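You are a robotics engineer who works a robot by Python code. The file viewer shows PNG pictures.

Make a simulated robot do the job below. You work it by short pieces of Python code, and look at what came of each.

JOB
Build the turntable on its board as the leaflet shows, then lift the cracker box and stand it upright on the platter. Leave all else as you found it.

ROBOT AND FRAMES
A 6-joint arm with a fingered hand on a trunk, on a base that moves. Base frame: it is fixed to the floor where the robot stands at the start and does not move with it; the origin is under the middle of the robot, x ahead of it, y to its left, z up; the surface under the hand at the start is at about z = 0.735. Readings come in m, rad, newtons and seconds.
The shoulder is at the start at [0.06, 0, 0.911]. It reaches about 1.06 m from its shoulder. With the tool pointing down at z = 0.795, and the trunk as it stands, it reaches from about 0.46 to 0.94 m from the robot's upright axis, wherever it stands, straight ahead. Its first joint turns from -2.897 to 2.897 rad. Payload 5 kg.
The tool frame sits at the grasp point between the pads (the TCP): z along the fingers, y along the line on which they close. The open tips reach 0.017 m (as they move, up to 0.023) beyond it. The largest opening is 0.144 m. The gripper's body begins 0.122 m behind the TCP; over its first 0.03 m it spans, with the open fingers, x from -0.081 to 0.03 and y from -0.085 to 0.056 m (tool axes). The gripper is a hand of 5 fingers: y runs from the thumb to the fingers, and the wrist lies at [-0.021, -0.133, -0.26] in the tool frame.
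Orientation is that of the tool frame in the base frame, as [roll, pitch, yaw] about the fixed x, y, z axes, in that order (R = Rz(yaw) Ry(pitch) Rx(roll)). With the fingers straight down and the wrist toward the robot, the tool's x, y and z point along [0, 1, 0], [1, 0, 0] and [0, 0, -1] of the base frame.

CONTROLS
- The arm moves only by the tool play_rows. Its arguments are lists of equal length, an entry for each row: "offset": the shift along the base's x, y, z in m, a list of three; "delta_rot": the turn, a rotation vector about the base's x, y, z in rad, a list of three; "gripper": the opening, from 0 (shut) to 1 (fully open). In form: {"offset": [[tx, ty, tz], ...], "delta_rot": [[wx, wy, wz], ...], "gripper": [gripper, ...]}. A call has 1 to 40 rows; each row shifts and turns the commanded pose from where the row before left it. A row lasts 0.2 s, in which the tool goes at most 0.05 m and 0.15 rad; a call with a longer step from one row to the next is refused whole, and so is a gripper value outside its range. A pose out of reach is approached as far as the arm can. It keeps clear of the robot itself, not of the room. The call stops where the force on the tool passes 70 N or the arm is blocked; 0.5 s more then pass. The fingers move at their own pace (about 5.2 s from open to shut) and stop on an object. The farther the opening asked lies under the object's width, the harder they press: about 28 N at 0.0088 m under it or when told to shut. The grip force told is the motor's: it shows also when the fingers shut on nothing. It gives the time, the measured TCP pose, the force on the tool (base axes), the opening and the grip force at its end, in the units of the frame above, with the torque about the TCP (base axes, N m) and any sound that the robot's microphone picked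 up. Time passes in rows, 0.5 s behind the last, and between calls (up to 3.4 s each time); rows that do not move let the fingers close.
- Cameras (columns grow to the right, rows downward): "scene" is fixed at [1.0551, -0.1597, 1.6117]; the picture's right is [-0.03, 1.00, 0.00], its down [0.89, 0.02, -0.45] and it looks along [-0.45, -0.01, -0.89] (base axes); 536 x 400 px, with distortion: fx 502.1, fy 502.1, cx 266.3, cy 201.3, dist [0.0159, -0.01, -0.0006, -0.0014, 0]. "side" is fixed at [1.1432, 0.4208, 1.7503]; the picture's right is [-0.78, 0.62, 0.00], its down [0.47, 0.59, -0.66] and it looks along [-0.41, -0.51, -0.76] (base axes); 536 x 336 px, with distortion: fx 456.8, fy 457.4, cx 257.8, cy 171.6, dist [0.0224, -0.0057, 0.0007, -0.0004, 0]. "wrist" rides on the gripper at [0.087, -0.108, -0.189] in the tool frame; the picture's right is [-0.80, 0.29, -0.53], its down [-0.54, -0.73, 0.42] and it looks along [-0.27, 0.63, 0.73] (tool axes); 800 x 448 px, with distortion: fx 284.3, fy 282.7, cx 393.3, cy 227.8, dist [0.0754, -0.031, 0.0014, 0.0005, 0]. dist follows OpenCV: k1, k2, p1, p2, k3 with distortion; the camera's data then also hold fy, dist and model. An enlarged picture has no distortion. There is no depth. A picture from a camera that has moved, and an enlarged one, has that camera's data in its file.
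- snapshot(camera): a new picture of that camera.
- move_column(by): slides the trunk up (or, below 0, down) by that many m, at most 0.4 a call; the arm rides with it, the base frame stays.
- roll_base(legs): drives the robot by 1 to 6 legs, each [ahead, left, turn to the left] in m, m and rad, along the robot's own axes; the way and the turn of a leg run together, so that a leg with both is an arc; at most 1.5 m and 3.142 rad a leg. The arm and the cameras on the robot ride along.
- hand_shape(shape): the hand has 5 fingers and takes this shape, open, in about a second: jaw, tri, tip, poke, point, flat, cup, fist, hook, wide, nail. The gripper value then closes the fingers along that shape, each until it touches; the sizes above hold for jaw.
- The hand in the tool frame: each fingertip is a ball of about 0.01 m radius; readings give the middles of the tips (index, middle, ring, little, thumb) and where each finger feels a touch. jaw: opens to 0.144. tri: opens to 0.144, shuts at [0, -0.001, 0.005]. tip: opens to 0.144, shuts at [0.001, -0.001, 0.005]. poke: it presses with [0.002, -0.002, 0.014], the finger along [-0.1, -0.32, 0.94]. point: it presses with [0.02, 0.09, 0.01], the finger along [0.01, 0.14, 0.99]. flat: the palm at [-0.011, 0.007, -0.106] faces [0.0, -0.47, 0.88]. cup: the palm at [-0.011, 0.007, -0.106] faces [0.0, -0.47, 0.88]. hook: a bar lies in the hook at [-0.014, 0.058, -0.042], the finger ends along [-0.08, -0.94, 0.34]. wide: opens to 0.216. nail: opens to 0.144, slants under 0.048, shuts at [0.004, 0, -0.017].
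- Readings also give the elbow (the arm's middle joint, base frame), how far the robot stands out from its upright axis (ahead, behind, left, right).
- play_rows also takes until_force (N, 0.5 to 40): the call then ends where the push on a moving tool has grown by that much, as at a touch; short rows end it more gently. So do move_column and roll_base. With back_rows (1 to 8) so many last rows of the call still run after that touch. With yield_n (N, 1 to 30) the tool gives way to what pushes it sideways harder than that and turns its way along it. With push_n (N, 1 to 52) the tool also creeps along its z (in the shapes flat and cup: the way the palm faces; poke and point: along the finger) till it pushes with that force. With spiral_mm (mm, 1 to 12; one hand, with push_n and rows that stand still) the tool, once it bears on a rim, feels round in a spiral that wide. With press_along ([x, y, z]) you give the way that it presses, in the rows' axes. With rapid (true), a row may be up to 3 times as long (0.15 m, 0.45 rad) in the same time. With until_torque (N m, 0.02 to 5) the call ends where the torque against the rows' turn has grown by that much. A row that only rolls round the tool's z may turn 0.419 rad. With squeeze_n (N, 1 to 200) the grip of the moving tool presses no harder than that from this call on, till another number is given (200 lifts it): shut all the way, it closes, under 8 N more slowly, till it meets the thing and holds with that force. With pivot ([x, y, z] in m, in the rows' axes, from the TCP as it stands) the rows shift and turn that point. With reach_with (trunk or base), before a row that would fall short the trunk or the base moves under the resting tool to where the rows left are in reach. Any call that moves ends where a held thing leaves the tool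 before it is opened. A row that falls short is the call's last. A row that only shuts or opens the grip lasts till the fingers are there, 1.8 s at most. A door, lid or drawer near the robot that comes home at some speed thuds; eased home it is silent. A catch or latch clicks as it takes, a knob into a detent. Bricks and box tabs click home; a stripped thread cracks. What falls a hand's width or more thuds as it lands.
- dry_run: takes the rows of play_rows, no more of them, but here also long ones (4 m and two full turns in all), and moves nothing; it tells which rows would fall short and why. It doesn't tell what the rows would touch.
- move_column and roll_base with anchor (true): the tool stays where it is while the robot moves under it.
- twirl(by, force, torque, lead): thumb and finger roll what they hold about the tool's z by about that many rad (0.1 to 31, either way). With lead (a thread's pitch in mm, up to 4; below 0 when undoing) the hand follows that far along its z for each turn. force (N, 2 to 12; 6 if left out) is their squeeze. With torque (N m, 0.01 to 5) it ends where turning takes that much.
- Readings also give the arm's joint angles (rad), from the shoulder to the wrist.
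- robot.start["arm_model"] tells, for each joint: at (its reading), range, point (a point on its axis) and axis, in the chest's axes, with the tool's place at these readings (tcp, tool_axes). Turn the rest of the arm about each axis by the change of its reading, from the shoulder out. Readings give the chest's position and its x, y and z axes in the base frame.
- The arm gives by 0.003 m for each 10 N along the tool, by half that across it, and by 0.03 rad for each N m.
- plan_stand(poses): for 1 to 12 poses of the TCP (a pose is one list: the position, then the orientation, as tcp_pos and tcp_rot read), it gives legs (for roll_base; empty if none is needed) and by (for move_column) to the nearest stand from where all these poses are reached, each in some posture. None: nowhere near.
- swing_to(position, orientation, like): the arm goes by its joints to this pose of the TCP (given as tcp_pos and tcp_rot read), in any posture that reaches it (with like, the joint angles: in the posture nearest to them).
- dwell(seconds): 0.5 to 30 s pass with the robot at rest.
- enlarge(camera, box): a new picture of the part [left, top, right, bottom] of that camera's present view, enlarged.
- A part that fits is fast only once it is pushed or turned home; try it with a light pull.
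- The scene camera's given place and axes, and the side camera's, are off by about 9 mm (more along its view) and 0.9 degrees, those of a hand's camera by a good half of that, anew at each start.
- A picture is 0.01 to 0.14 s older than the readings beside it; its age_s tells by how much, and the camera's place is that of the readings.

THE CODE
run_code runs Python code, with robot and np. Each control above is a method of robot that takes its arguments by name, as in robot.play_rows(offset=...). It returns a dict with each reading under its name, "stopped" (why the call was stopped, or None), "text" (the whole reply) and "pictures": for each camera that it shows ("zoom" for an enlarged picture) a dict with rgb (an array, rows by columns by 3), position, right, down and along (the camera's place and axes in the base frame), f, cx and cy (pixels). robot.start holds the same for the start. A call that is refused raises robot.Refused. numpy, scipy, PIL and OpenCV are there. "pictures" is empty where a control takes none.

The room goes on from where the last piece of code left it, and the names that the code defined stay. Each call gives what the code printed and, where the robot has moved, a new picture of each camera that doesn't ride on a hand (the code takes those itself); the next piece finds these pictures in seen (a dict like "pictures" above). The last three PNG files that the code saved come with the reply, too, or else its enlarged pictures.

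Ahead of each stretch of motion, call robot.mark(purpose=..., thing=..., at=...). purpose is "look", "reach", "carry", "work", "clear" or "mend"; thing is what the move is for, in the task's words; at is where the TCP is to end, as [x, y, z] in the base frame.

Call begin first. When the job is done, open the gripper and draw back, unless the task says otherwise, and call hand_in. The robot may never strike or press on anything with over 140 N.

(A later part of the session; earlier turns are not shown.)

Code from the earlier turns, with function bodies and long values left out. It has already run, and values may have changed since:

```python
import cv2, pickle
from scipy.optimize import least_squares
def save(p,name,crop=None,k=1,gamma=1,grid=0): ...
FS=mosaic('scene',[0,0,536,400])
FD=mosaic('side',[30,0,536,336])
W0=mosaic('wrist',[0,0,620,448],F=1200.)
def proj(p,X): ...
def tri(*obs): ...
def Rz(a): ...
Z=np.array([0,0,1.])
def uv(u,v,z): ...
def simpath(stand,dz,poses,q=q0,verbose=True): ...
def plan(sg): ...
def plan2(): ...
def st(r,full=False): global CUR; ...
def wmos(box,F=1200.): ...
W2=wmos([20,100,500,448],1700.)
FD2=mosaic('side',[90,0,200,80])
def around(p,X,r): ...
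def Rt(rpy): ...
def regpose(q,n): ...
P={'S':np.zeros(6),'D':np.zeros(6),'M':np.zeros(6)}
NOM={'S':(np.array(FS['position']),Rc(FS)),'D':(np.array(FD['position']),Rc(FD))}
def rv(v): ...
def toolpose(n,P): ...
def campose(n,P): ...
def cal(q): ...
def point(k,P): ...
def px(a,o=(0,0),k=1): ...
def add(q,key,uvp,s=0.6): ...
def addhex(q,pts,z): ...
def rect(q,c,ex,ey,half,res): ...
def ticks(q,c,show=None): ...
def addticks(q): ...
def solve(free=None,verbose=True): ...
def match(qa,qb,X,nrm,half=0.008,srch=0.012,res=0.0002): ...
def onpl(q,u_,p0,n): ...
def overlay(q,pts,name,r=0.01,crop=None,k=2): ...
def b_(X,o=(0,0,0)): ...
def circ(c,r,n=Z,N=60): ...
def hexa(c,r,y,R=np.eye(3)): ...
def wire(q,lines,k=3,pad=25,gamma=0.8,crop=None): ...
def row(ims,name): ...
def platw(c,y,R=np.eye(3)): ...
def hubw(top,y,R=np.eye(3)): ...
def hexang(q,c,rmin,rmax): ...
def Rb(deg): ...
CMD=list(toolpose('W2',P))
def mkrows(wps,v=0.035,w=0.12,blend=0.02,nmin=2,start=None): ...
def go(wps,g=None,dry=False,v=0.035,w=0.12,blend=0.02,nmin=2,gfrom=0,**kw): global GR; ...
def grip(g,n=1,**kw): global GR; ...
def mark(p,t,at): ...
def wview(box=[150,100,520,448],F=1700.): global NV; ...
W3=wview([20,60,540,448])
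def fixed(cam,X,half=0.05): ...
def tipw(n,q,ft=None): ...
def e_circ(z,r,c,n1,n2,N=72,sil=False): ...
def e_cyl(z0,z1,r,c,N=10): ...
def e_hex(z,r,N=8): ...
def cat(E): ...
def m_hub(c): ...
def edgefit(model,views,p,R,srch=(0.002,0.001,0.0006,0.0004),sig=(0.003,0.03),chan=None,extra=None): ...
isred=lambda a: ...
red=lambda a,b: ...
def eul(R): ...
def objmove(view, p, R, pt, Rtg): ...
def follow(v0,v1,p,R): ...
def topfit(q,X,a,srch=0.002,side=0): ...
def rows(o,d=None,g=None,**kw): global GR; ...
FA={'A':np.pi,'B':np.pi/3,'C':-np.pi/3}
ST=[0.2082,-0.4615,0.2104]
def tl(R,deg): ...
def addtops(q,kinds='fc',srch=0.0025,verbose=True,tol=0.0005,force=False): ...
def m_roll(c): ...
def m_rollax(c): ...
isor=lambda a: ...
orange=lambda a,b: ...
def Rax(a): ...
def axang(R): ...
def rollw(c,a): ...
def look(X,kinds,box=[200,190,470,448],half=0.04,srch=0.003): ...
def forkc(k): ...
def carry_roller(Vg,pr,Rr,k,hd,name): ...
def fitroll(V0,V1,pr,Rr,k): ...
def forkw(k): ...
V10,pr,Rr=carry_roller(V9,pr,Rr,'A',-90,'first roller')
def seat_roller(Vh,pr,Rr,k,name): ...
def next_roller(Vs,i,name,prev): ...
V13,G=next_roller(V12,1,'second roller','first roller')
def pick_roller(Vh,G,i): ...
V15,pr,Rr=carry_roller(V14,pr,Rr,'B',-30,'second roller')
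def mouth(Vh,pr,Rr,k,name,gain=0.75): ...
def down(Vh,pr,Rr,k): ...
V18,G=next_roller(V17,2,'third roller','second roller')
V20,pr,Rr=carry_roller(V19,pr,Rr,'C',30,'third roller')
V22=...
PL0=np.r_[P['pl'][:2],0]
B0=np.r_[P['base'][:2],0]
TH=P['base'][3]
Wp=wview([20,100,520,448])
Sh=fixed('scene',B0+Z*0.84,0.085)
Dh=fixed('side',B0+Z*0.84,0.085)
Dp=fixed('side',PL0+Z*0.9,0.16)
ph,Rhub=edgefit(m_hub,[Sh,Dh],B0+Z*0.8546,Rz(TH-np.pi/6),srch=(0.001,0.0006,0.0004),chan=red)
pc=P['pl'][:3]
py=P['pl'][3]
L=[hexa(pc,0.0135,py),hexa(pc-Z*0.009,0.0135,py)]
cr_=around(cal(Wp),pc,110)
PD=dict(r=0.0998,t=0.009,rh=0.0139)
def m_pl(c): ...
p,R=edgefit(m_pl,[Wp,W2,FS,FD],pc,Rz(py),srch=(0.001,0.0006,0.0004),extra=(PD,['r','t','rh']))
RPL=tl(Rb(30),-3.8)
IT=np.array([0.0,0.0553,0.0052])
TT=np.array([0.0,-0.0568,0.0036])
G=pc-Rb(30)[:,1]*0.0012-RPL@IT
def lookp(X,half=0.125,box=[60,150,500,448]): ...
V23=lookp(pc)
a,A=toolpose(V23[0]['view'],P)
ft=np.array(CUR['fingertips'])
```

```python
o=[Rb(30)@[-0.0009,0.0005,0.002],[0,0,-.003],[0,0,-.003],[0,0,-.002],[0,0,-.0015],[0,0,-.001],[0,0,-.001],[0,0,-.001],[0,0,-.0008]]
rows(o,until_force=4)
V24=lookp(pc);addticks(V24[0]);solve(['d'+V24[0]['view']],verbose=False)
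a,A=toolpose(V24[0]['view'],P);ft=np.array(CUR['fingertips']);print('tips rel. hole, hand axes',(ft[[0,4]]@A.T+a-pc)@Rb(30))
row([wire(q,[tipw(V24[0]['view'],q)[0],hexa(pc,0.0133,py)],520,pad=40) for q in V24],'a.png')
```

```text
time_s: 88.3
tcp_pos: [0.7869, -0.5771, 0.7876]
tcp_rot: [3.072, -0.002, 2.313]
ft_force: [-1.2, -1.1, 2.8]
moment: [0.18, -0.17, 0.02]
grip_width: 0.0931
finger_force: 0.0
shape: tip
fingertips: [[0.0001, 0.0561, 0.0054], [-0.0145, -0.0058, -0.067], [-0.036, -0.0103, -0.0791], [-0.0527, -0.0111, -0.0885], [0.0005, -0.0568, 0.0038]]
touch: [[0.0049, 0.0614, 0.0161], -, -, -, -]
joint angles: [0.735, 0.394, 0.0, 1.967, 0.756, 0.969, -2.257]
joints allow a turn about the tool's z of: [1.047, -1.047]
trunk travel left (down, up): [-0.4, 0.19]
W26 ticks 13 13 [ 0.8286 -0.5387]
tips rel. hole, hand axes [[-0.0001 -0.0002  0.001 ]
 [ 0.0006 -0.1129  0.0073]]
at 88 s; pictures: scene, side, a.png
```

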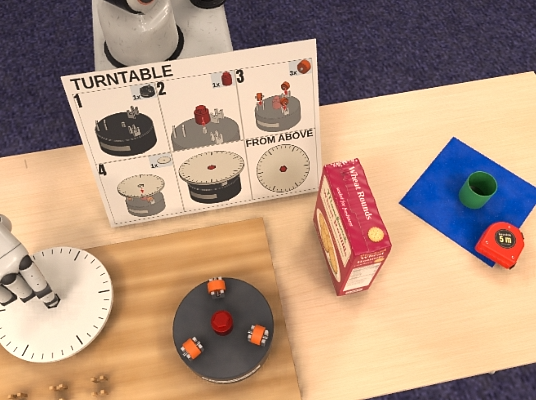

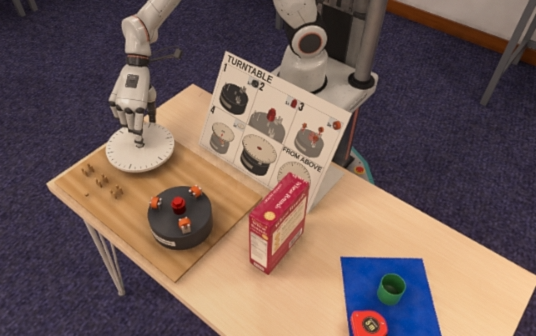

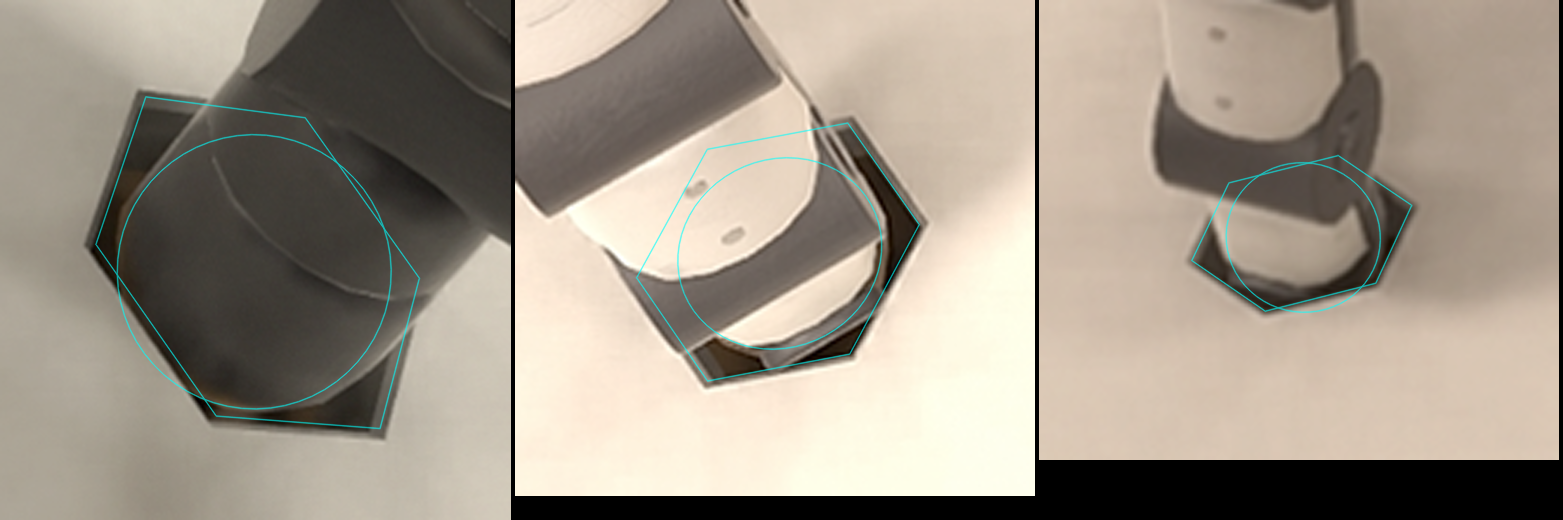

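```python
r=grip(0,n=3,squeeze_n=16)
V25=lookp(pc)
def platfit(views,p,R,wristfree=True):
    # 6-dof platter pose from its ticks in fixed views (and the wrist view, whose pose is refined with it)
    p0,R0=np.array(p),R.copy();x=np.zeros(12);wv=views[0]['view'] if views[0]['view'] not in NOM else None
    TK=np.array([[P['pld'][0 if i%6==0 else 1]*f(i*np.pi/18) for f in(np.cos,np.sin)]+[0] for i in range(36)])
    for it,sr in enumerate((0.004,0.0015,0.0007)):
        p,R=p0+x[:3],rv(x[3:6])@R0;ob=[]
        for q in views:
            c=cal(q);res=0.0001
            for i in range(36):
                X=p+R@TK[i];ex=R@TK[i]/np.linalg.norm(TK[i]);ey=np.cross(R[:,2],ex);L,Wd=(0.009,0.0012) if i%6==0 else (0.004,0.0006)
                u_=proj(c,X)
                if not(15<u_[0]<q['rgb'].shape[1]-15 and 15<u_[1]<q['rgb'].shape[0]-15): continue
                im,n=rect(c,X,ex,ey,L+0.0015+sr,res);g=im.astype(np.float32).mean(2);hx=int((L+0.0015)/res);hy=int((Wd+0.002)/res);m=n-hx
                g=g[n-hy-m:n+hy+m+1];yy,xx=np.mgrid[-hy:hy+1,-hx:hx+1]*res;T=cv2.GaussianBlur(1-((abs(xx)<=L)&(abs(yy)<=Wd)).astype(np.float32),(0,0),2.5)
                s=cv2.matchTemplate(g,T,cv2.TM_CCOEFF_NORMED);_,mx,_,(a,b)=cv2.minMaxLoc(s)
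                if mx>0.88: ob.append((q,i,proj(c,X+ex*(a-m)*res+ey*(b-m)*res)))
        def res_(x):
            if wv: P['d'+wv]=x[6:].copy()
            p,R=p0+x[:3],rv(x[3:6])@R0;C={id(q):cal(q) for q in views}
            return np.r_[np.concatenate([(proj(C[id(q)],p+R@TK[i])-u_)/0.6 for q,i,u_ in ob]),x[:3]/.005,x[3:6]/.05,x[6:9]/.0008,x[9:]/.002]
        s_=least_squares(res_,x,loss='soft_l1',f_scale=2,x_scale=0.001);x=s_.x;res_(x)
    print('ticks',[sum(o[0] is q for o in ob) for q in views],'med',np.median(np.abs(s_.fun)).round(2),'sd',np.sqrt(np.diag(np.linalg.inv(s_.jac.T@s_.jac)))[:6])
    return p0+x[:3],rv(x[3:6])@R0
pp0,Rp0=platfit([FS,FD],pc,Rz(py));print('before',pp0,eul(Rp0))
pp,Rp=platfit(V25,pc,Rz(py));print(pp,eul(Rp))
def tiprel(Vv,pp,Rp):
    a,A=toolpose(Vv[0]['view'],P);ft=np.array(CUR['fingertips']);print('tips in platter frame',((ft[[0,4]]@A.T+a-pp)@Rp).tolist(),'platter in tool',A.T@(pp-a),eul(A.T@Rp))
tiprel(V25,pp,Rp)
row([wire(q,[tipw(V25[0]['view'],q)[0],hexa(pp,0.0133,0,Rp)],520,pad=40) for q in V25],'a.png')
```

```text
time_s: 90.4
tcp_pos: [0.7878, -0.5761, 0.7884]
tcp_rot: [3.069, -0.001, 2.309]
ft_force: [1.1, 1.7, 4.0]
mean force: [0.56, 0.82, 3.51]
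moment: [0.21, -0.18, -0.02]
grip_width: 0.082
finger_force: 15.3
shape: tip
fingertips: [[0.0004, 0.0527, 0.0053], [-0.0127, -0.005, -0.0804], [-0.0349, -0.0096, -0.0913], [-0.0514, -0.0083, -0.0979], [-0.0002, -0.0511, 0.0036]]
touch: [[0.0017, 0.049, 0.0087], -, -, -, [0.0002, -0.0424, 0.0048]]
joint angles: [0.737, 0.394, 0.0, 1.969, 0.761, 0.969, -2.26]
joints allow a turn about the tool's z of: [1.047, -1.047]
trunk travel left (down, up): [-0.4, 0.19]
ticks [31, 36] med 0.17 sd [0.     0.0001 0.0001 0.0008 0.0009 0.0004]
before [ 0.8286 -0.5387  0.7878] [-0.03 -0.01 42.47]
ticks [19, 27, 33] med 0.19 sd [0.     0.0001 0.0001 0.0009 0.0008 0.0004]
[ 0.8299 -0.5378  0.7879] [-0.02 -0.05 42.59]
tips in platter frame [[-0.00435169375931692, 0.00013840166564246535, -0.0009249446242919974], [-0.108001078398174, 0.0001816682030836814, -0.006798035121894447]] platter in tool [0.0003 0.0571 0.0047] [179.88  -4.18  89.65]
at 90 s; pictures: scene, side, a.png
```

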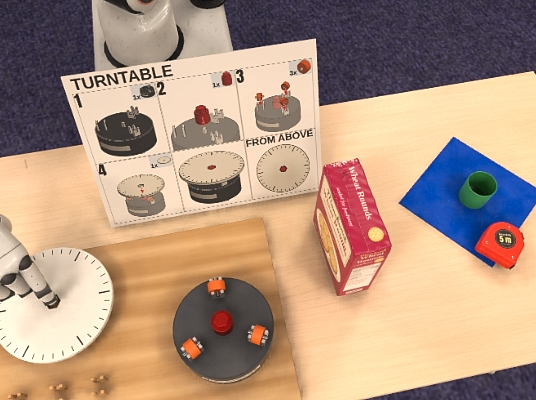

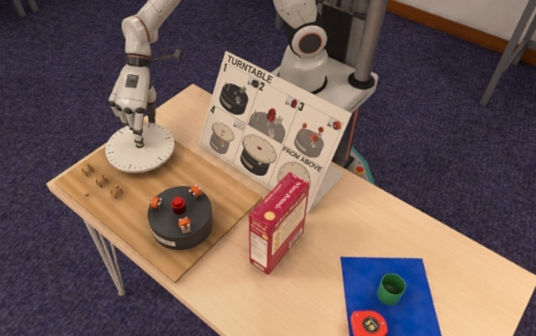

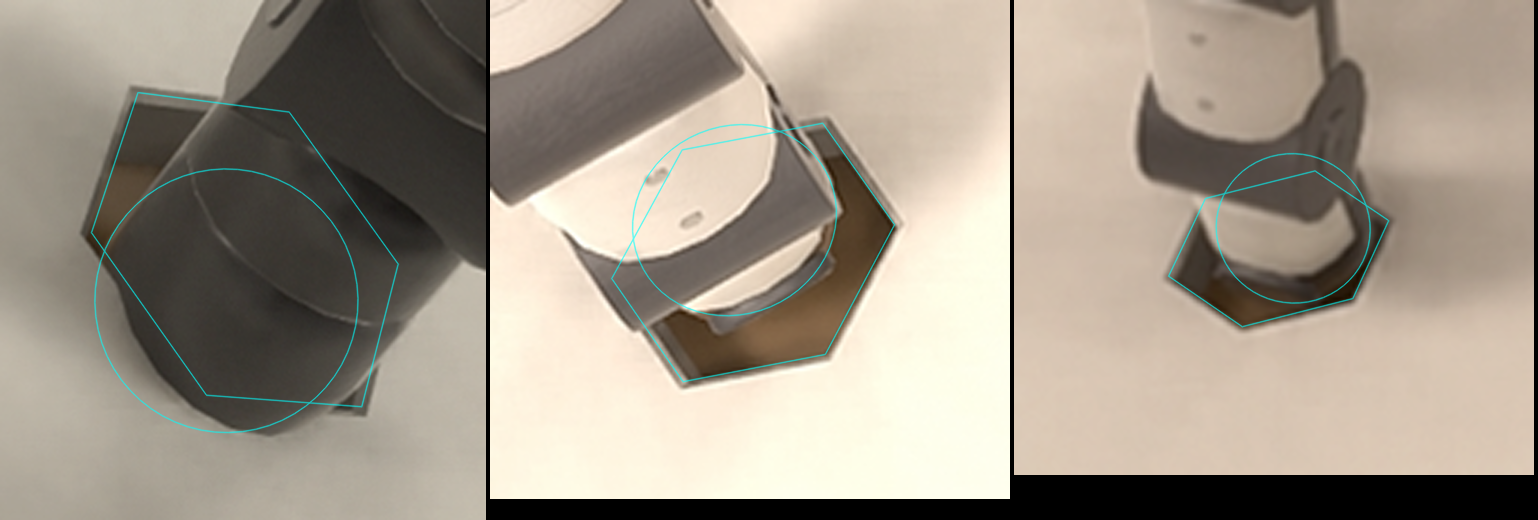

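```python
a,A=toolpose(V25[0]['view'],P)
mark('carry','platter',a+ph+Z*0.010-pp)
rows([[0,0,.002],[0,0,.003],[0,0,.003]])
V26=lookp(pc);pp1,Rp1=platfit(V26,*follow(V25[0]['view'],V26[0]['view'],pp,Rp));print(pp1,eul(Rp1));tiprel(V26,pp1,Rp1)
row([wire(q,[tipw(V26[0]['view'],q)[0],hexa(pp1,0.0133,0,Rp1)],520,pad=40) for q in V26],'a.png')
```

```text
time_s: 92.1
tcp_pos: [0.7862, -0.5759, 0.7926]
tcp_rot: [3.067, -0.001, 2.31]
ft_force: [-1.6, -1.1, 3.3]
moment: [0.27, -0.32, 0.07]
grip_width: 0.0791
finger_force: 16.5
shape: tip
fingertips: [[-0.0001, 0.0502, 0.0062], [-0.0123, -0.0033, -0.0843], [-0.0364, -0.0063, -0.0931], [-0.0527, -0.0083, -0.1006], [-0.0002, -0.0511, 0.0036]]
touch: [[-0.0007, 0.0449, 0.0099], -, -, -, [-0.0001, -0.0436, 0.0044]]
joint angles: [0.737, 0.384, 0.0, 1.967, 0.749, 0.979, -2.253]
joints allow a turn about the tool's z of: [0.873, -1.047]
trunk travel left (down, up): [-0.4, 0.19]
ticks [19, 27, 33] med 0.28 sd [0.     0.0001 0.0001 0.0009 0.0009 0.0004]
[ 0.8294 -0.5377  0.7896] [ 0.59  2.   42.53]
tips in platter frame [[-0.006981315316253695, 0.00012490296490260208, 0.0019415142152221418], [-0.1079670312507242, 0.00034898338753258364, -0.00644269505975772]] platter in tool [-0.0002  0.0569  0.0089] [-179.53   -6.22   89.78]
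at 92 s; pictures: scene, side, a.png
```

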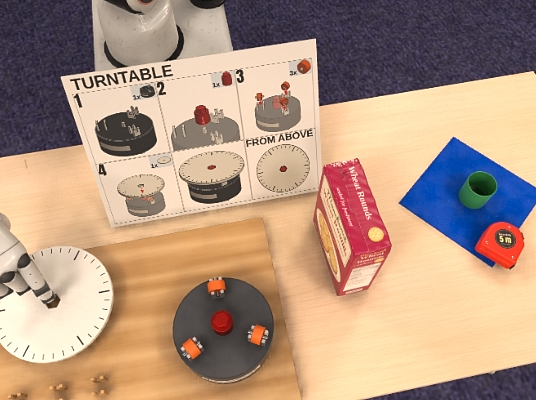

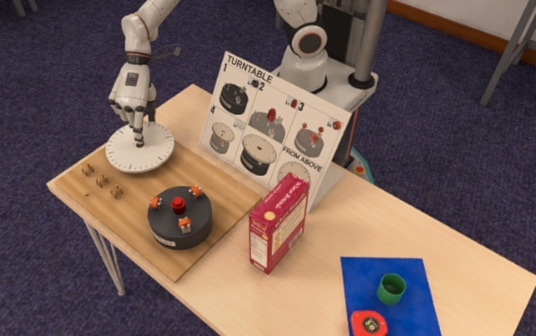

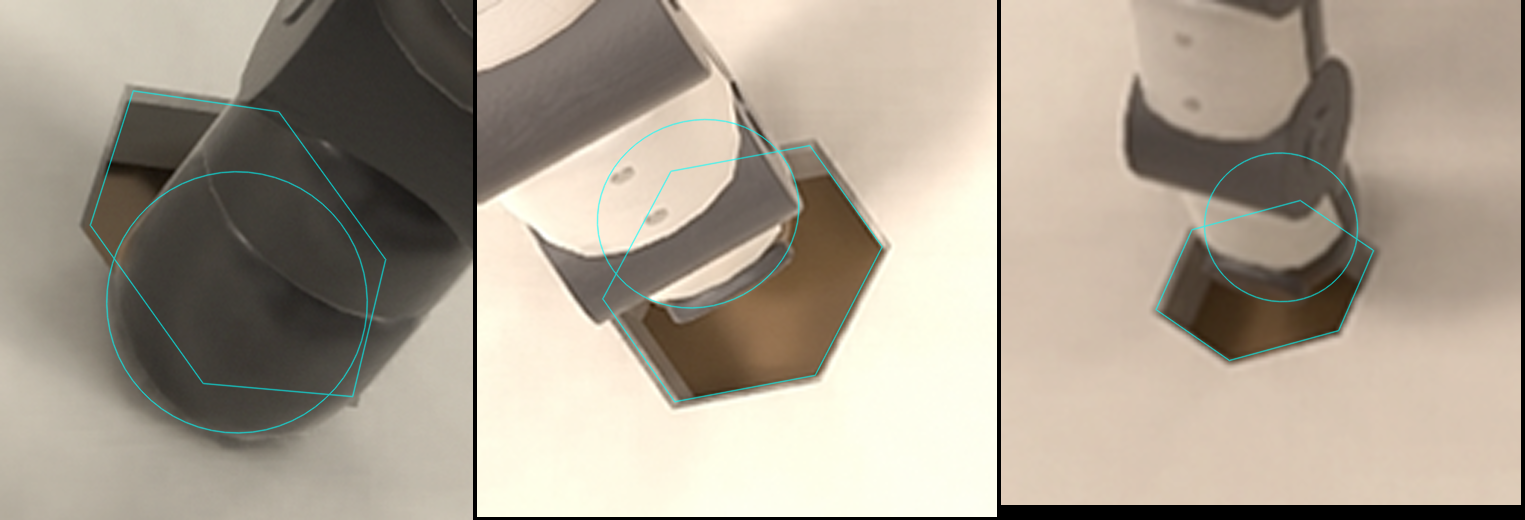

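```python
a,A=toolpose(V26[0]['view'],P);print(a,toolpose(V25[0]['view'],P)[0],toolpose(V24[0]['view'],P)[0],toolpose(V23[0]['view'],P)[0])
mark('mend','platter',a-Z*0.003)
rows([[0,0,0]]*6,d=[A[:,0]*0.055/6]*6,pivot=(A@[0,-0.051,0.004]).tolist(),squeeze_n=10)
V27=lookp(pc);pp2,Rp2=platfit(V27,pp1,Rp1);print(pp2,eul(Rp2));tiprel(V27,pp2,Rp2)
row([wire(q,[tipw(V27[0]['view'],q)[0],hexa(pp2,0.0133,0,Rp2)],520,pad=40) for q in V27],'a.png')
```

```text
[ 0.7868 -0.5762  0.7943] [ 0.7876 -0.5765  0.7884] [ 0.787  -0.5769  0.7882] [ 0.7849 -0.5771  0.8027]
time_s: 93.8
tcp_pos: [0.7876, -0.5763, 0.7925]
tcp_rot: [3.117, 0.0, 2.315]
ft_force: [-2.5, 0.5, 6.6]
moment: [0.28, -0.23, 0.03]
grip_width: 0.0802
finger_force: 5.0
shape: tip
fingertips: [[-0.0001, 0.0502, 0.0062], [-0.0131, -0.0035, -0.0783], [-0.0362, -0.008, -0.0885], [-0.0518, -0.0106, -0.0967], [0.0005, -0.0518, 0.0049]]
touch: [[-0.0007, 0.0451, 0.0105], -, -, -, [0.0001, -0.0438, 0.009]]
joint angles: [0.71, 0.384, 0.0, 1.946, 0.686, 0.953, -2.168]
joints allow a turn about the tool's z of: [0.873, -1.047]
trunk travel left (down, up): [-0.4, 0.19]
ticks [19, 27, 33] med 0.18 sd [0.     0.0001 0.0001 0.0009 0.0008 0.0004]
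[ 0.8297 -0.5381  0.7879] [-0.01 -0.05 43.14]
tips in platter frame [[-0.0060035545270373004, -1.1620173990533929e-06, 0.0007377396668387965], [-0.1079917675077136, 0.001752877494442435, -0.0004360398691680198]] platter in tool [-0.      0.0562  0.0071] [179.94  -1.39  89.35]
at 94 s; pictures: scene, side, a.png
```

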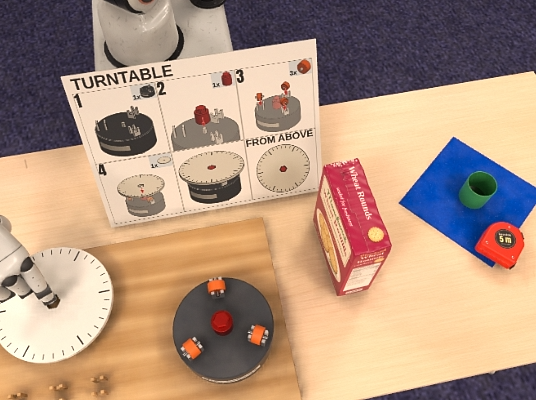

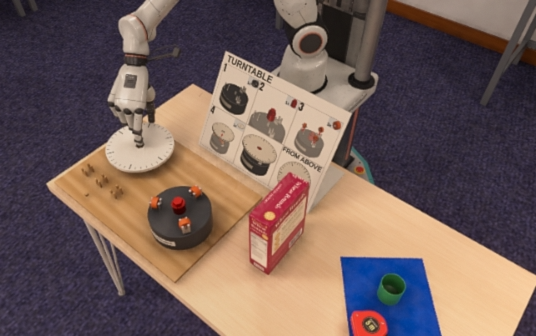

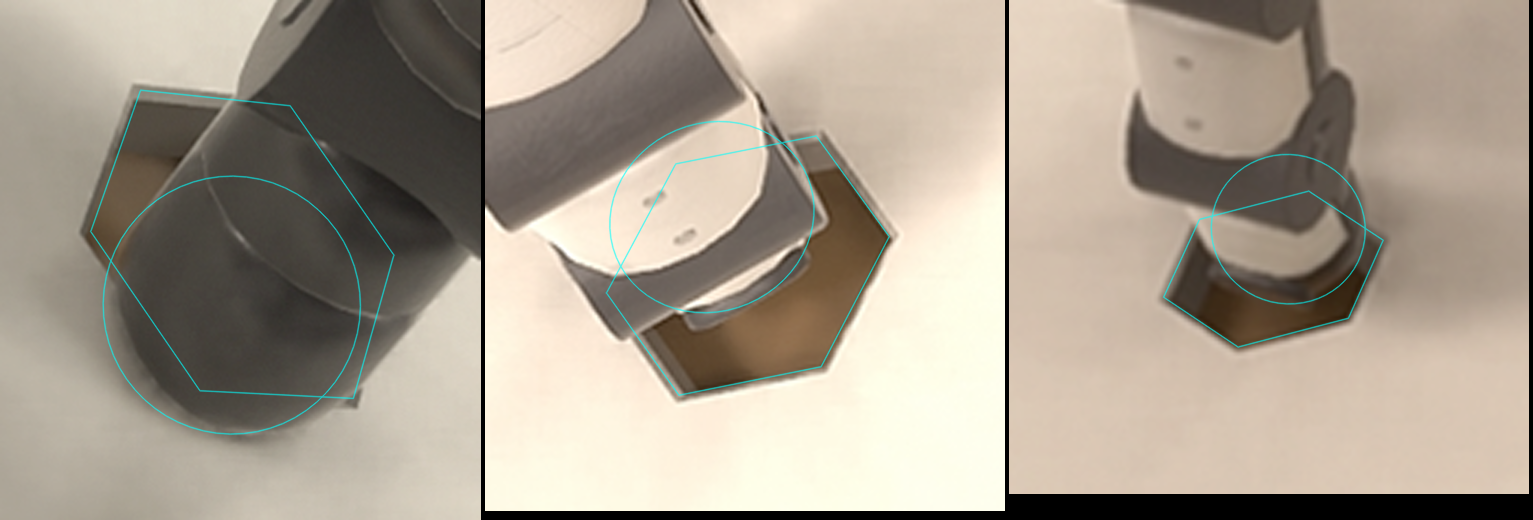

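```python
ims=[]
for Vv,p_,R_ in ((V25,pp,Rp),(V26,pp1,Rp1),(V27,pp2,Rp2)):
    q=Vv[0];rd=q['read'];a,A=toolpose(q['view'],P);tw=tipw(q['view'],q,rd['fingertips'])
    tc=np.array([rd['touch'][0],rd['touch'][4]],float)@A.T+a;print(((tc-p_)@R_).round(4).tolist(),a)
    c=around(cal(q),tc[1],260)
    ims.append(wire(q,[tw[-1],circ(p_,0.1,R_[:,2],200),circ(p_-R_[:,2]*0.01,0.1,R_[:,2],200),circ(tc[1],0.0005)],520,crop=c,gamma=0.6))
row(ims,'a.png')
q=V27[0];X=pp2+Rz(TH+np.radians(160))[:,0]*0.1
row([wire(q,[circ(pp2,0.1,Z,200),circ(pp2-Z*0.01,0.1,Z,200)],800,crop=around(cal(q),X,200),gamma=0.8)],'b.png')
```

```text
[[-0.0078, 0.0015, -0.0046], [-0.0992, 0.0005, -0.0074]] [ 0.7876 -0.5765  0.7884]
[[-0.0119, -0.0005, -0.0023], [-0.1004, 0.0004, -0.0064]] [ 0.7868 -0.5762  0.7943]
[[-0.011, -0.0005, -0.0037], [-0.0999, 0.0013, -0.0043]] [ 0.7881 -0.5762  0.7936]
at 94 s; pictures: a.png, b.png
```

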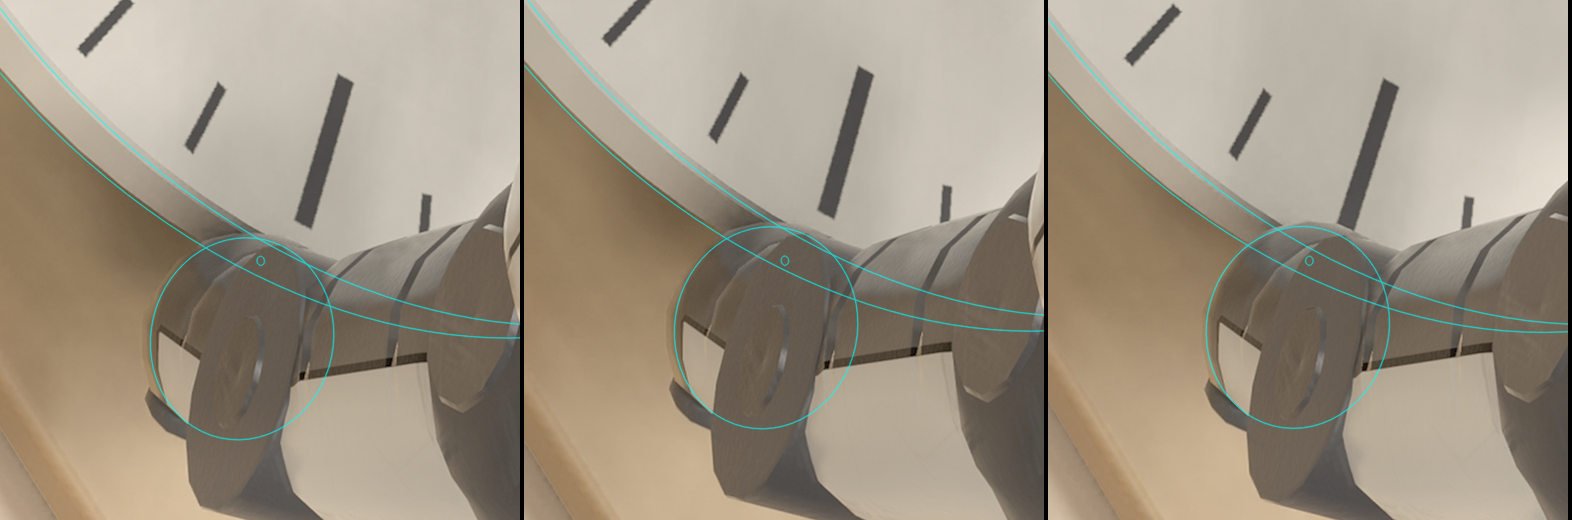

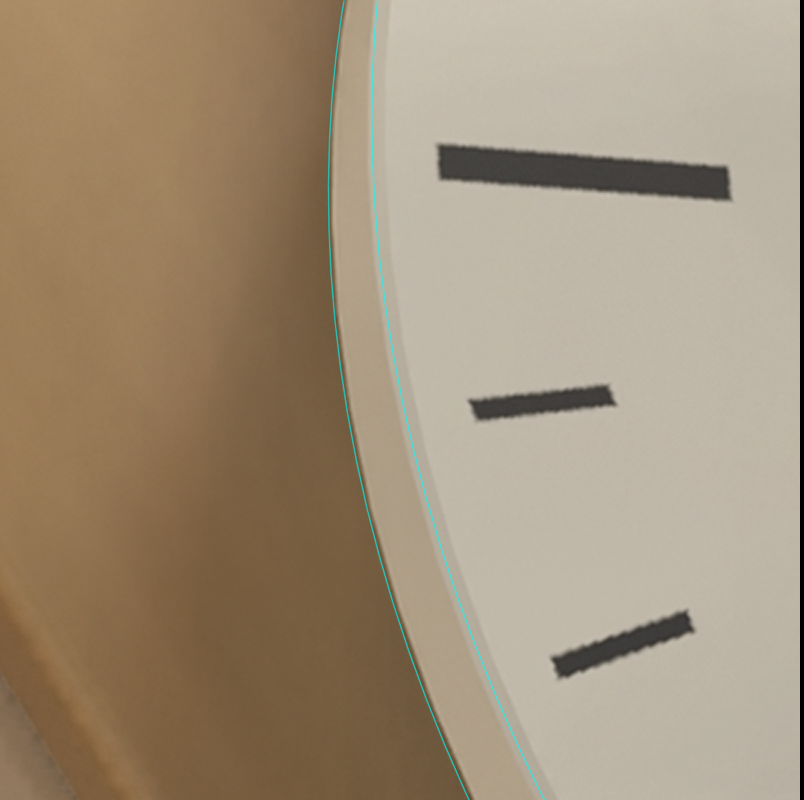

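```python
RPL=tl(Rb(30.3),-8.0);G=pp2-Rb(30)[:,1]*0.0018-Z*0.001-RPL@[0,0.0553,0.0054]
mark('mend','platter',G)
grip(0.635,n=1)
Wq=wview([60,150,500,448]);platfit([Wq,V27[1],V27[2]],pp2,Rp2);CMD[:]=toolpose(Wq['view'],P);tiprel([Wq],pp2,Rp2)
go([(G,RPL)],v=0.004,w=0.04)
V28=lookp(pc);pp3,Rp3=platfit(V28,pp2,Rp2);print(pp3,eul(Rp3));tiprel(V28,pp3,Rp3)
row([wire(q,[tipw(V28[0]['view'],q)[0],hexa(pp3,0.0133,0,Rp3)],400,pad=40) for q in V28],'a.png')
```

```text
time_s: 96.6
tcp_pos: [0.7881, -0.5768, 0.7948]
tcp_rot: [3.114, -0.001, 2.316]
ft_force: [0.7, -0.2, 0.2]
mean force: [-0.34, 0.43, 1.08]
moment: [-0.02, 0.02, 0.01]
grip_width: 0.0912
finger_force: 0.0
shape: tip
fingertips: [[-0.0006, 0.0556, 0.0056], [-0.0138, -0.0064, -0.0673], [-0.0351, -0.0108, -0.0786], [-0.0518, -0.0096, -0.0901], [-0.0002, -0.0569, 0.0041]]
joint angles: [0.714, 0.382, 0.0, 1.946, 0.686, 0.96, -2.175]
joints allow a turn about the tool's z of: [0.873, -1.047]
trunk travel left (down, up): [-0.4, 0.19]
ticks [19, 27, 33] med 0.18 sd [0.     0.0001 0.0001 0.0009 0.0008 0.0004]
tips in platter frame [[-0.0012344073604916039, -0.0005196269865340507, 0.0031795960183063497], [-0.11371505136801532, 0.0014534822565765036, 0.0014850271741759795]] platter in tool [-0.0001  0.0567  0.0088] [179.93  -1.63  89.2 ]
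time_s: 98.1
tcp_pos: [0.7867, -0.5776, 0.783]
tcp_rot: [3.005, 0.002, 2.312]
ft_force: [-1.5, -1.1, 5.4]
moment: [0.24, -0.26, -0.02]
grip_width: 0.0892
finger_force: 0.0
shape: tip
fingertips: [[0.0001, 0.0557, 0.0048], [-0.0138, -0.0064, -0.0673], [-0.0352, -0.0094, -0.0781], [-0.0522, -0.0119, -0.0877], [-0.0002, -0.0569, 0.0041]]
touch: [[0.0034, 0.0579, 0.0146], -, -, -, -]
joint angles: [0.768, 0.414, 0.0, 1.984, 0.838, 1.005, -2.381]
joints allow a turn about the tool's z of: [1.047, -0.873]
trunk travel left (down, up): [-0.4, 0.19]
rows 6 cmd [ 0.7876 -0.577   0.7846] err [-0.0009 -0.0006 -0.0016] [-0.0035  0.0009 -0.0052]
ticks [19, 27, 32] med 0.19 sd [0.     0.0001 0.0001 0.0009 0.0008 0.0004]
[ 0.8302 -0.5382  0.7879] [-0.01 -0.06 43.48]
tips in platter frame [[-0.002183304784869366, -0.00046129957466268476, -0.0010409718683105577], [-0.11383254231846927, 0.001283030024258985, -0.015558033293273385]] platter in tool [0.0006 0.058  0.0041] [-179.79   -7.76   88.93]
at 98 s; pictures: scene, side, a.png
```

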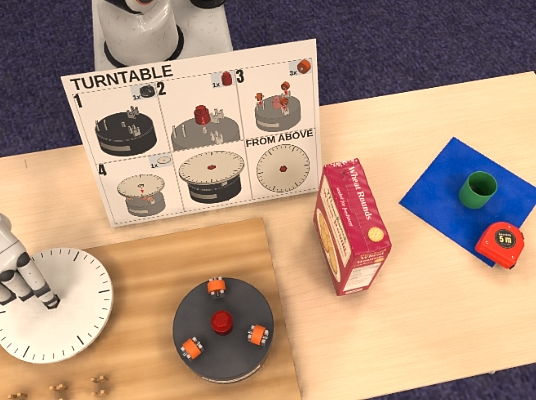

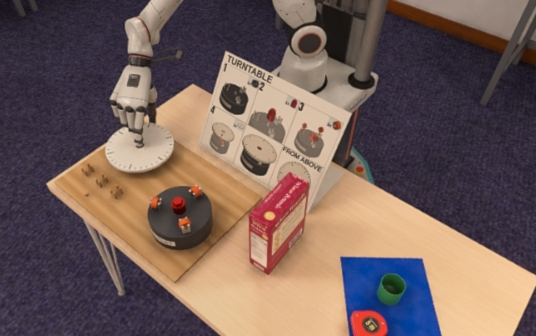

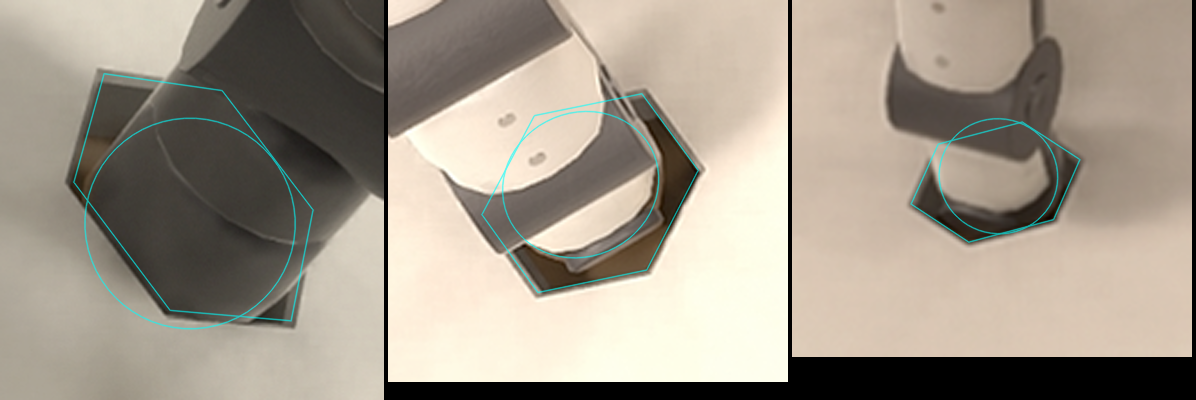

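```python
a,A=toolpose(V28[0]['view'],P)
grip(0,n=1,squeeze_n=14)
rows([[0,0,0]]*7,d=[A[:,0]*0.12/7]*7,pivot=(A@[0,0.053,0.006]).tolist())
V29=lookp(pc);pp4,Rp4=platfit(V29,pp3+Z*0.003,rv(A[:,0]*0.065)@Rp3);pp4,Rp4=platfit(V29,pp4,Rp4);print(pp4,eul(Rp4));tiprel(V29,pp4,Rp4)
def touchrel(Vv,p_,R_):
    a,A=toolpose(Vv[0]['view'],P);print('touch in platter frame',[((A@np.array(t,float)+a-p_)@R_).round(4).tolist() for t in CUR.get('touch',[]) if t is not None and np.ndim(t)])
touchrel(V29,pp4,Rp4)
row([wire(q,[tipw(V29[0]['view'],q)[0],hexa(pp4,0.0133,0,Rp4)],400,pad=40) for q in V29],'a.png')
```

```text
time_s: 99.4
tcp_pos: [0.7884, -0.5773, 0.7823]
tcp_rot: [3.003, 0.0, 2.312]
ft_force: [1.1, 0.7, 4.6]
mean force: [0.19, 0.0, 5.75]
moment: [0.36, -0.35, -0.03]
grip_width: 0.0824
finger_force: 14.8
shape: tip
fingertips: [[-0.0001, 0.0539, 0.0061], [-0.013, -0.0043, -0.0761], [-0.0355, -0.0102, -0.0865], [-0.0512, -0.01, -0.0954], [0.0, -0.0488, 0.0042]]
touch: [[0.001, 0.0517, 0.0106], -, -, -, [-0.0009, -0.0425, 0.0014]]
joint angles: [0.768, 0.414, 0.0, 1.986, 0.843, 1.009, -2.386]
joints allow a turn about the tool's z of: [1.047, -0.873]
trunk travel left (down, up): [-0.4, 0.19]
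time_s: 101.2
tcp_pos: [0.7882, -0.5764, 0.7906]
tcp_rot: [3.109, 0.003, 2.314]
ft_force: [0.6, 1.4, 6.4]
moment: [0.51, -0.53, -0.01]
grip_width: 0.0814
finger_force: 13.9
shape: tip
fingertips: [[-0.0004, 0.0541, 0.005], [-0.0117, -0.0034, -0.0831], [-0.0357, -0.0055, -0.0928], [-0.0532, -0.0085, -0.0997], [0.001, -0.0497, 0.0043]]
touch: [[0.0005, 0.0495, 0.0079], -, -, -, [0.0, -0.0425, 0.0022]]
joint angles: [0.714, 0.391, 0.0, 1.948, 0.703, 0.951, -2.187]
joints allow a turn about the tool's z of: [0.873, -1.047]
trunk travel left (down, up): [-0.4, 0.19]
ticks [19, 26, 32] med 0.22 sd [0.     0.0001 0.0001 0.0009 0.0009 0.0004]
ticks [19, 26, 32] med 0.1 sd [0.     0.0001 0.0001 0.0009 0.0009 0.0004]
[ 0.8325 -0.5366  0.7912] [ 1.31  4.04 43.71]
tips in platter frame [[-0.00402936275093859, -0.0005097336073601247, -0.004104814264153914], [-0.10730093401684848, 0.002623010530094747, -0.014207214099804919]] platter in tool [0.0001 0.0585 0.0013] [-178.61   -5.93   88.91]
touch in platter frame [[-0.0083, 0.0004, -0.0075], [-0.1004, 0.0016, -0.0113]]
at 101 s; pictures: scene, side, a.png
```

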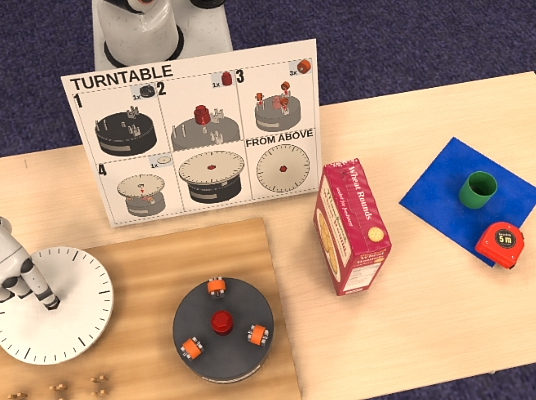

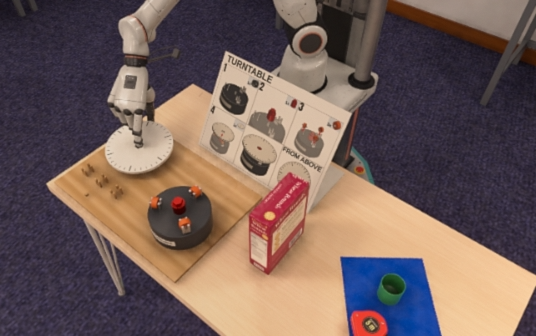

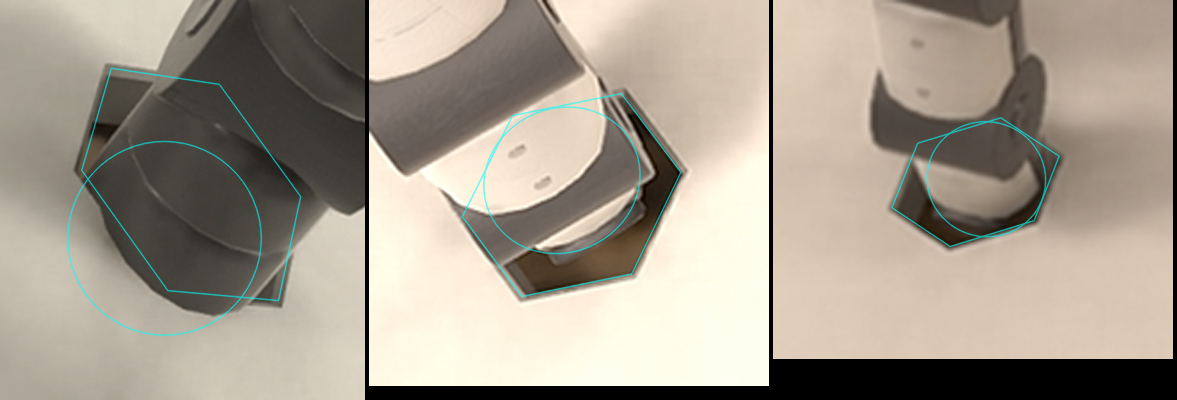

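```python
a,A=toolpose(V29[0]['view'],P)
rows([[0,0,0]]*5,d=[A[:,0]*0.085/5]*5,pivot=(A@[0,0.053,0.006]).tolist())
V30=lookp(pc);pp5,Rp5=platfit(V30,pp4+Z*0.003,rv(A[:,0]*0.06)@Rp4);pp5,Rp5=platfit(V30,pp5,Rp5);print(pp5,eul(Rp5));tiprel(V30,pp5,Rp5);touchrel(V30,pp5,Rp5)
row([wire(q,[tipw(V30[0]['view'],q)[0],hexa(pp5,0.0133,0,Rp5)],400,pad=40) for q in V30],'a.png')
```

```text
time_s: 102.5
tcp_pos: [0.7906, -0.577, 0.7953]
tcp_rot: [-3.083, 0.001, 2.314]
ft_force: [3.6, 1.3, 7.1]
moment: [0.52, -0.61, -0.09]
grip_width: 0.0811
finger_force: 13.8
shape: tip
fingertips: [[-0.0004, 0.0541, 0.005], [-0.0117, -0.0034, -0.0831], [-0.0357, -0.0055, -0.0928], [-0.0532, -0.0085, -0.0997], [0.001, -0.0497, 0.0043]]
touch: [[0.0007, 0.0507, 0.0081], -, -, -, [0.0007, -0.0417, 0.0017]]
joint angles: [0.667, 0.379, 0.0, 1.916, 0.569, 0.923, -2.016]
joints allow a turn about the tool's z of: [0.698, -1.222]
trunk travel left (down, up): [-0.4, 0.19]
ticks [19, 26, 32] med 0.18 sd [0.     0.0001 0.0001 0.001  0.001  0.0005]
ticks [19, 26, 32] med 0.21 sd [0.     0.0001 0.0001 0.001  0.001  0.0005]
[ 0.8331 -0.536   0.794 ] [ 2.29  7.47 43.48]
tips in platter frame [[-0.004030839627844588, -0.0002965394565766474, -0.006922099556170138], [-0.10756361841032624, 0.002558765258552066, -0.01397198980790525]] platter in tool [-0.0003  0.0586 -0.0016] [-177.75   -4.22   89.05]
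touch in platter frame [[-0.0072, 0.0007, -0.0103], [-0.0998, 0.0023, -0.0108]]
at 103 s; pictures: scene, side, a.png
```

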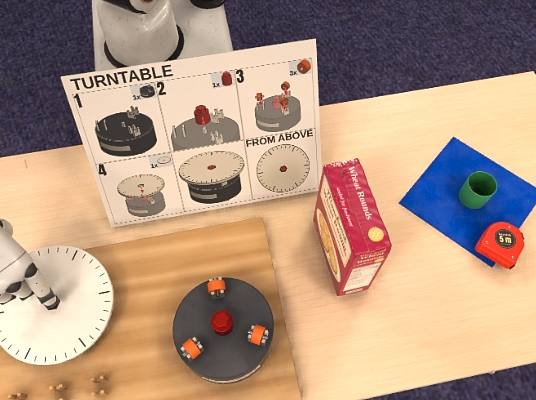

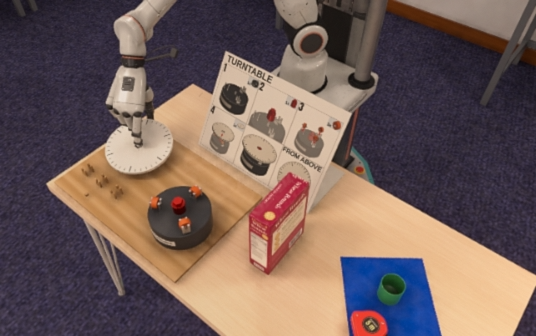

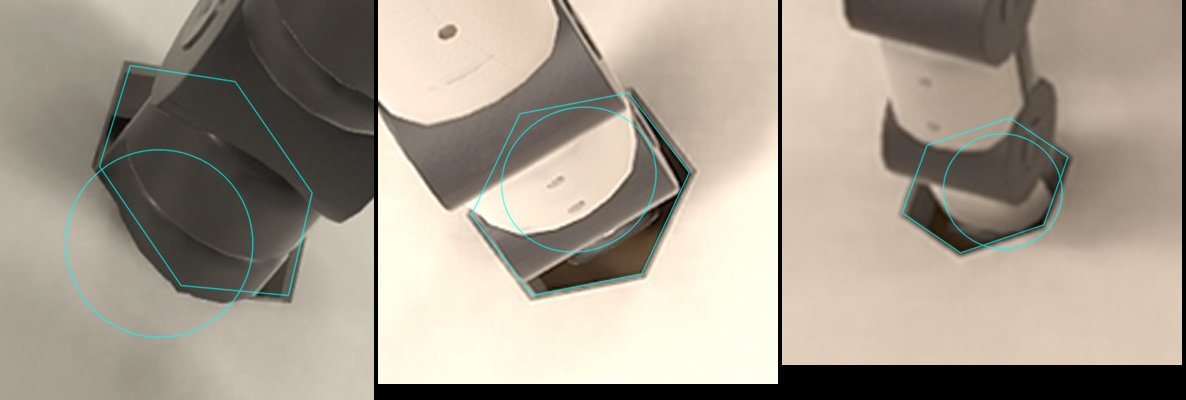

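```python
a,A=toolpose(V30[0]['view'],P)
mark('carry','platter',a+ph+Z*0.012-pp5)
wx=-A[:,0]*0.10/5
rows([[0,0,0],[0,0,0],[0,0,.002],[0,0,.003],[0,0,.003],[0,0,.003],[0,0,.002],[0,0,.001]],d=[0*wx]*3+[wx]*5,pivot=(A@[0,0.053,0.006]).tolist(),squeeze_n=26)
V31=lookp(pc);pp6,Rp6=platfit(V31,*follow(V30[0]['view'],V31[0]['view'],pp5,Rp5));pp6,Rp6=platfit(V31,pp6,Rp6);print(pp6,eul(Rp6));tiprel(V31,pp6,Rp6);touchrel(V31,pp6,Rp6)
row([wire(q,[tipw(V31[0]['view'],q)[0],hexa(pp6,0.0133,0,Rp6)],400,pad=40) for q in V31],'a.png')
```

```text
time_s: 104.4
tcp_pos: [0.7883, -0.5768, 0.7974]
tcp_rot: [3.137, -0.002, 2.32]
ft_force: [0.4, 0.3, -3.3]
moment: [-0.17, 0.17, -0.02]
grip_width: 0.0781
finger_force: 26.1
shape: tip
fingertips: [[-0.0003, 0.0532, 0.0045], [-0.0122, -0.003, -0.0838], [-0.0357, -0.0055, -0.0928], [-0.0532, -0.0085, -0.0997], [-0.0003, -0.0488, 0.0043]]
touch: [[-0.0001, 0.0468, 0.0046], -, -, -, [-0.0006, -0.0423, 0.0009]]
joint angles: [0.705, 0.377, 0.0, 1.934, 0.642, 0.962, -2.129]
joints allow a turn about the tool's z of: [0.873, -1.047]
trunk travel left (down, up): [-0.4, 0.19]
ticks [19, 25, 32] med 0.31 sd [0.     0.0001 0.0001 0.001  0.001  0.0005]
ticks [19, 25, 32] med 0.3 sd [0.     0.0001 0.0001 0.001  0.001  0.0005]
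[ 0.8307 -0.5381  0.7994] [ 1.71  5.63 44.14]
tips in platter frame [[-0.004764598063242942, 1.8485090729943175e-05, -0.005638560535736051], [-0.10622740724916807, 0.0018748983066846964, -0.01592894838422047]] platter in tool [-0.0004  0.0585 -0.0006] [-178.16   -5.87   88.77]
touch in platter frame [[-0.0111, 0.0003, -0.0064], [-0.1001, 0.0016, -0.0119]]
at 104 s; pictures: scene, side, a.png
```

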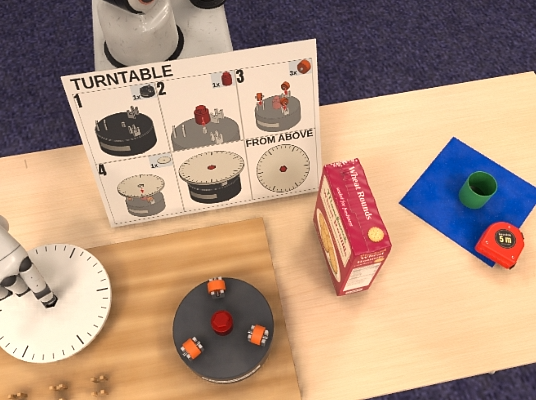

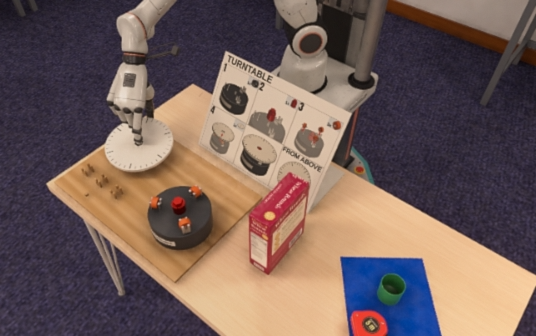

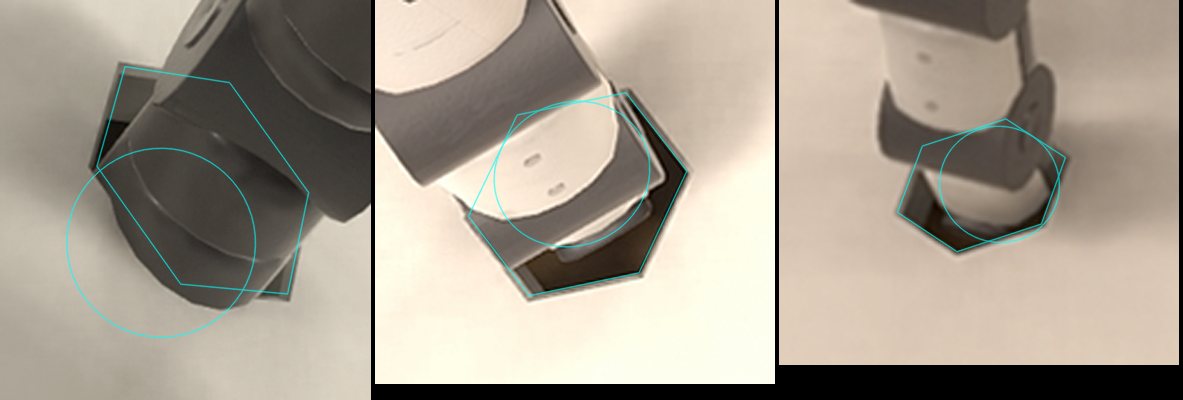

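```python
st(robot.dwell(seconds=2))
V32=lookp(pc);pp7,Rp7=platfit(V32,pp6,Rp6);print(pp7,eul(Rp7));tiprel(V32,pp7,Rp7);touchrel(V32,pp7,Rp7)
row([wire(q,[tipw(V32[0]['view'],q)[0],hexa(pp7,0.0133,0,Rp7)],300,pad=40) for q in V32],'a.png')
```

```text
time_s: 106.4
tcp_pos: [0.7884, -0.5769, 0.7974]
tcp_rot: [3.138, -0.002, 2.32]
ft_force: [0.5, -0.3, -3.1]
mean force: [0.14, 0.26, -3.5]
moment: [-0.17, 0.17, -0.01]
grip_width: 0.0781
finger_force: 25.8
shape: tip
fingertips: [[-0.0003, 0.0532, 0.0045], [-0.0122, -0.003, -0.0838], [-0.0357, -0.0055, -0.0928], [-0.0532, -0.0085, -0.0997], [-0.0003, -0.0488, 0.0043]]
touch: [[-0.001, 0.0472, 0.0054], -, -, -, [-0.0008, -0.0424, 0.0005]]
joint angles: [0.705, 0.377, 0.0, 1.934, 0.641, 0.962, -2.128]
trunk travel left (down, up): [-0.4, 0.19]
ticks [19, 25, 32] med 0.23 sd [0.     0.0001 0.0001 0.0009 0.0009 0.0005]
[ 0.8311 -0.5383  0.7992] [ 1.92  5.57 44.17]
tips in platter frame [[-0.0048325813053141, 4.092334014894123e-05, -0.005493240391381954], [-0.10629900380845092, 0.0019183764993769723, -0.01574410738153779]] platter in tool [-0.0004  0.0586 -0.0005] [-178.24   -5.85   88.77]
touch in platter frame [[-0.0107, -0.0006, -0.007], [-0.1003, 0.0014, -0.0113]]
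at 106 s; pictures: scene, side, a.png
```

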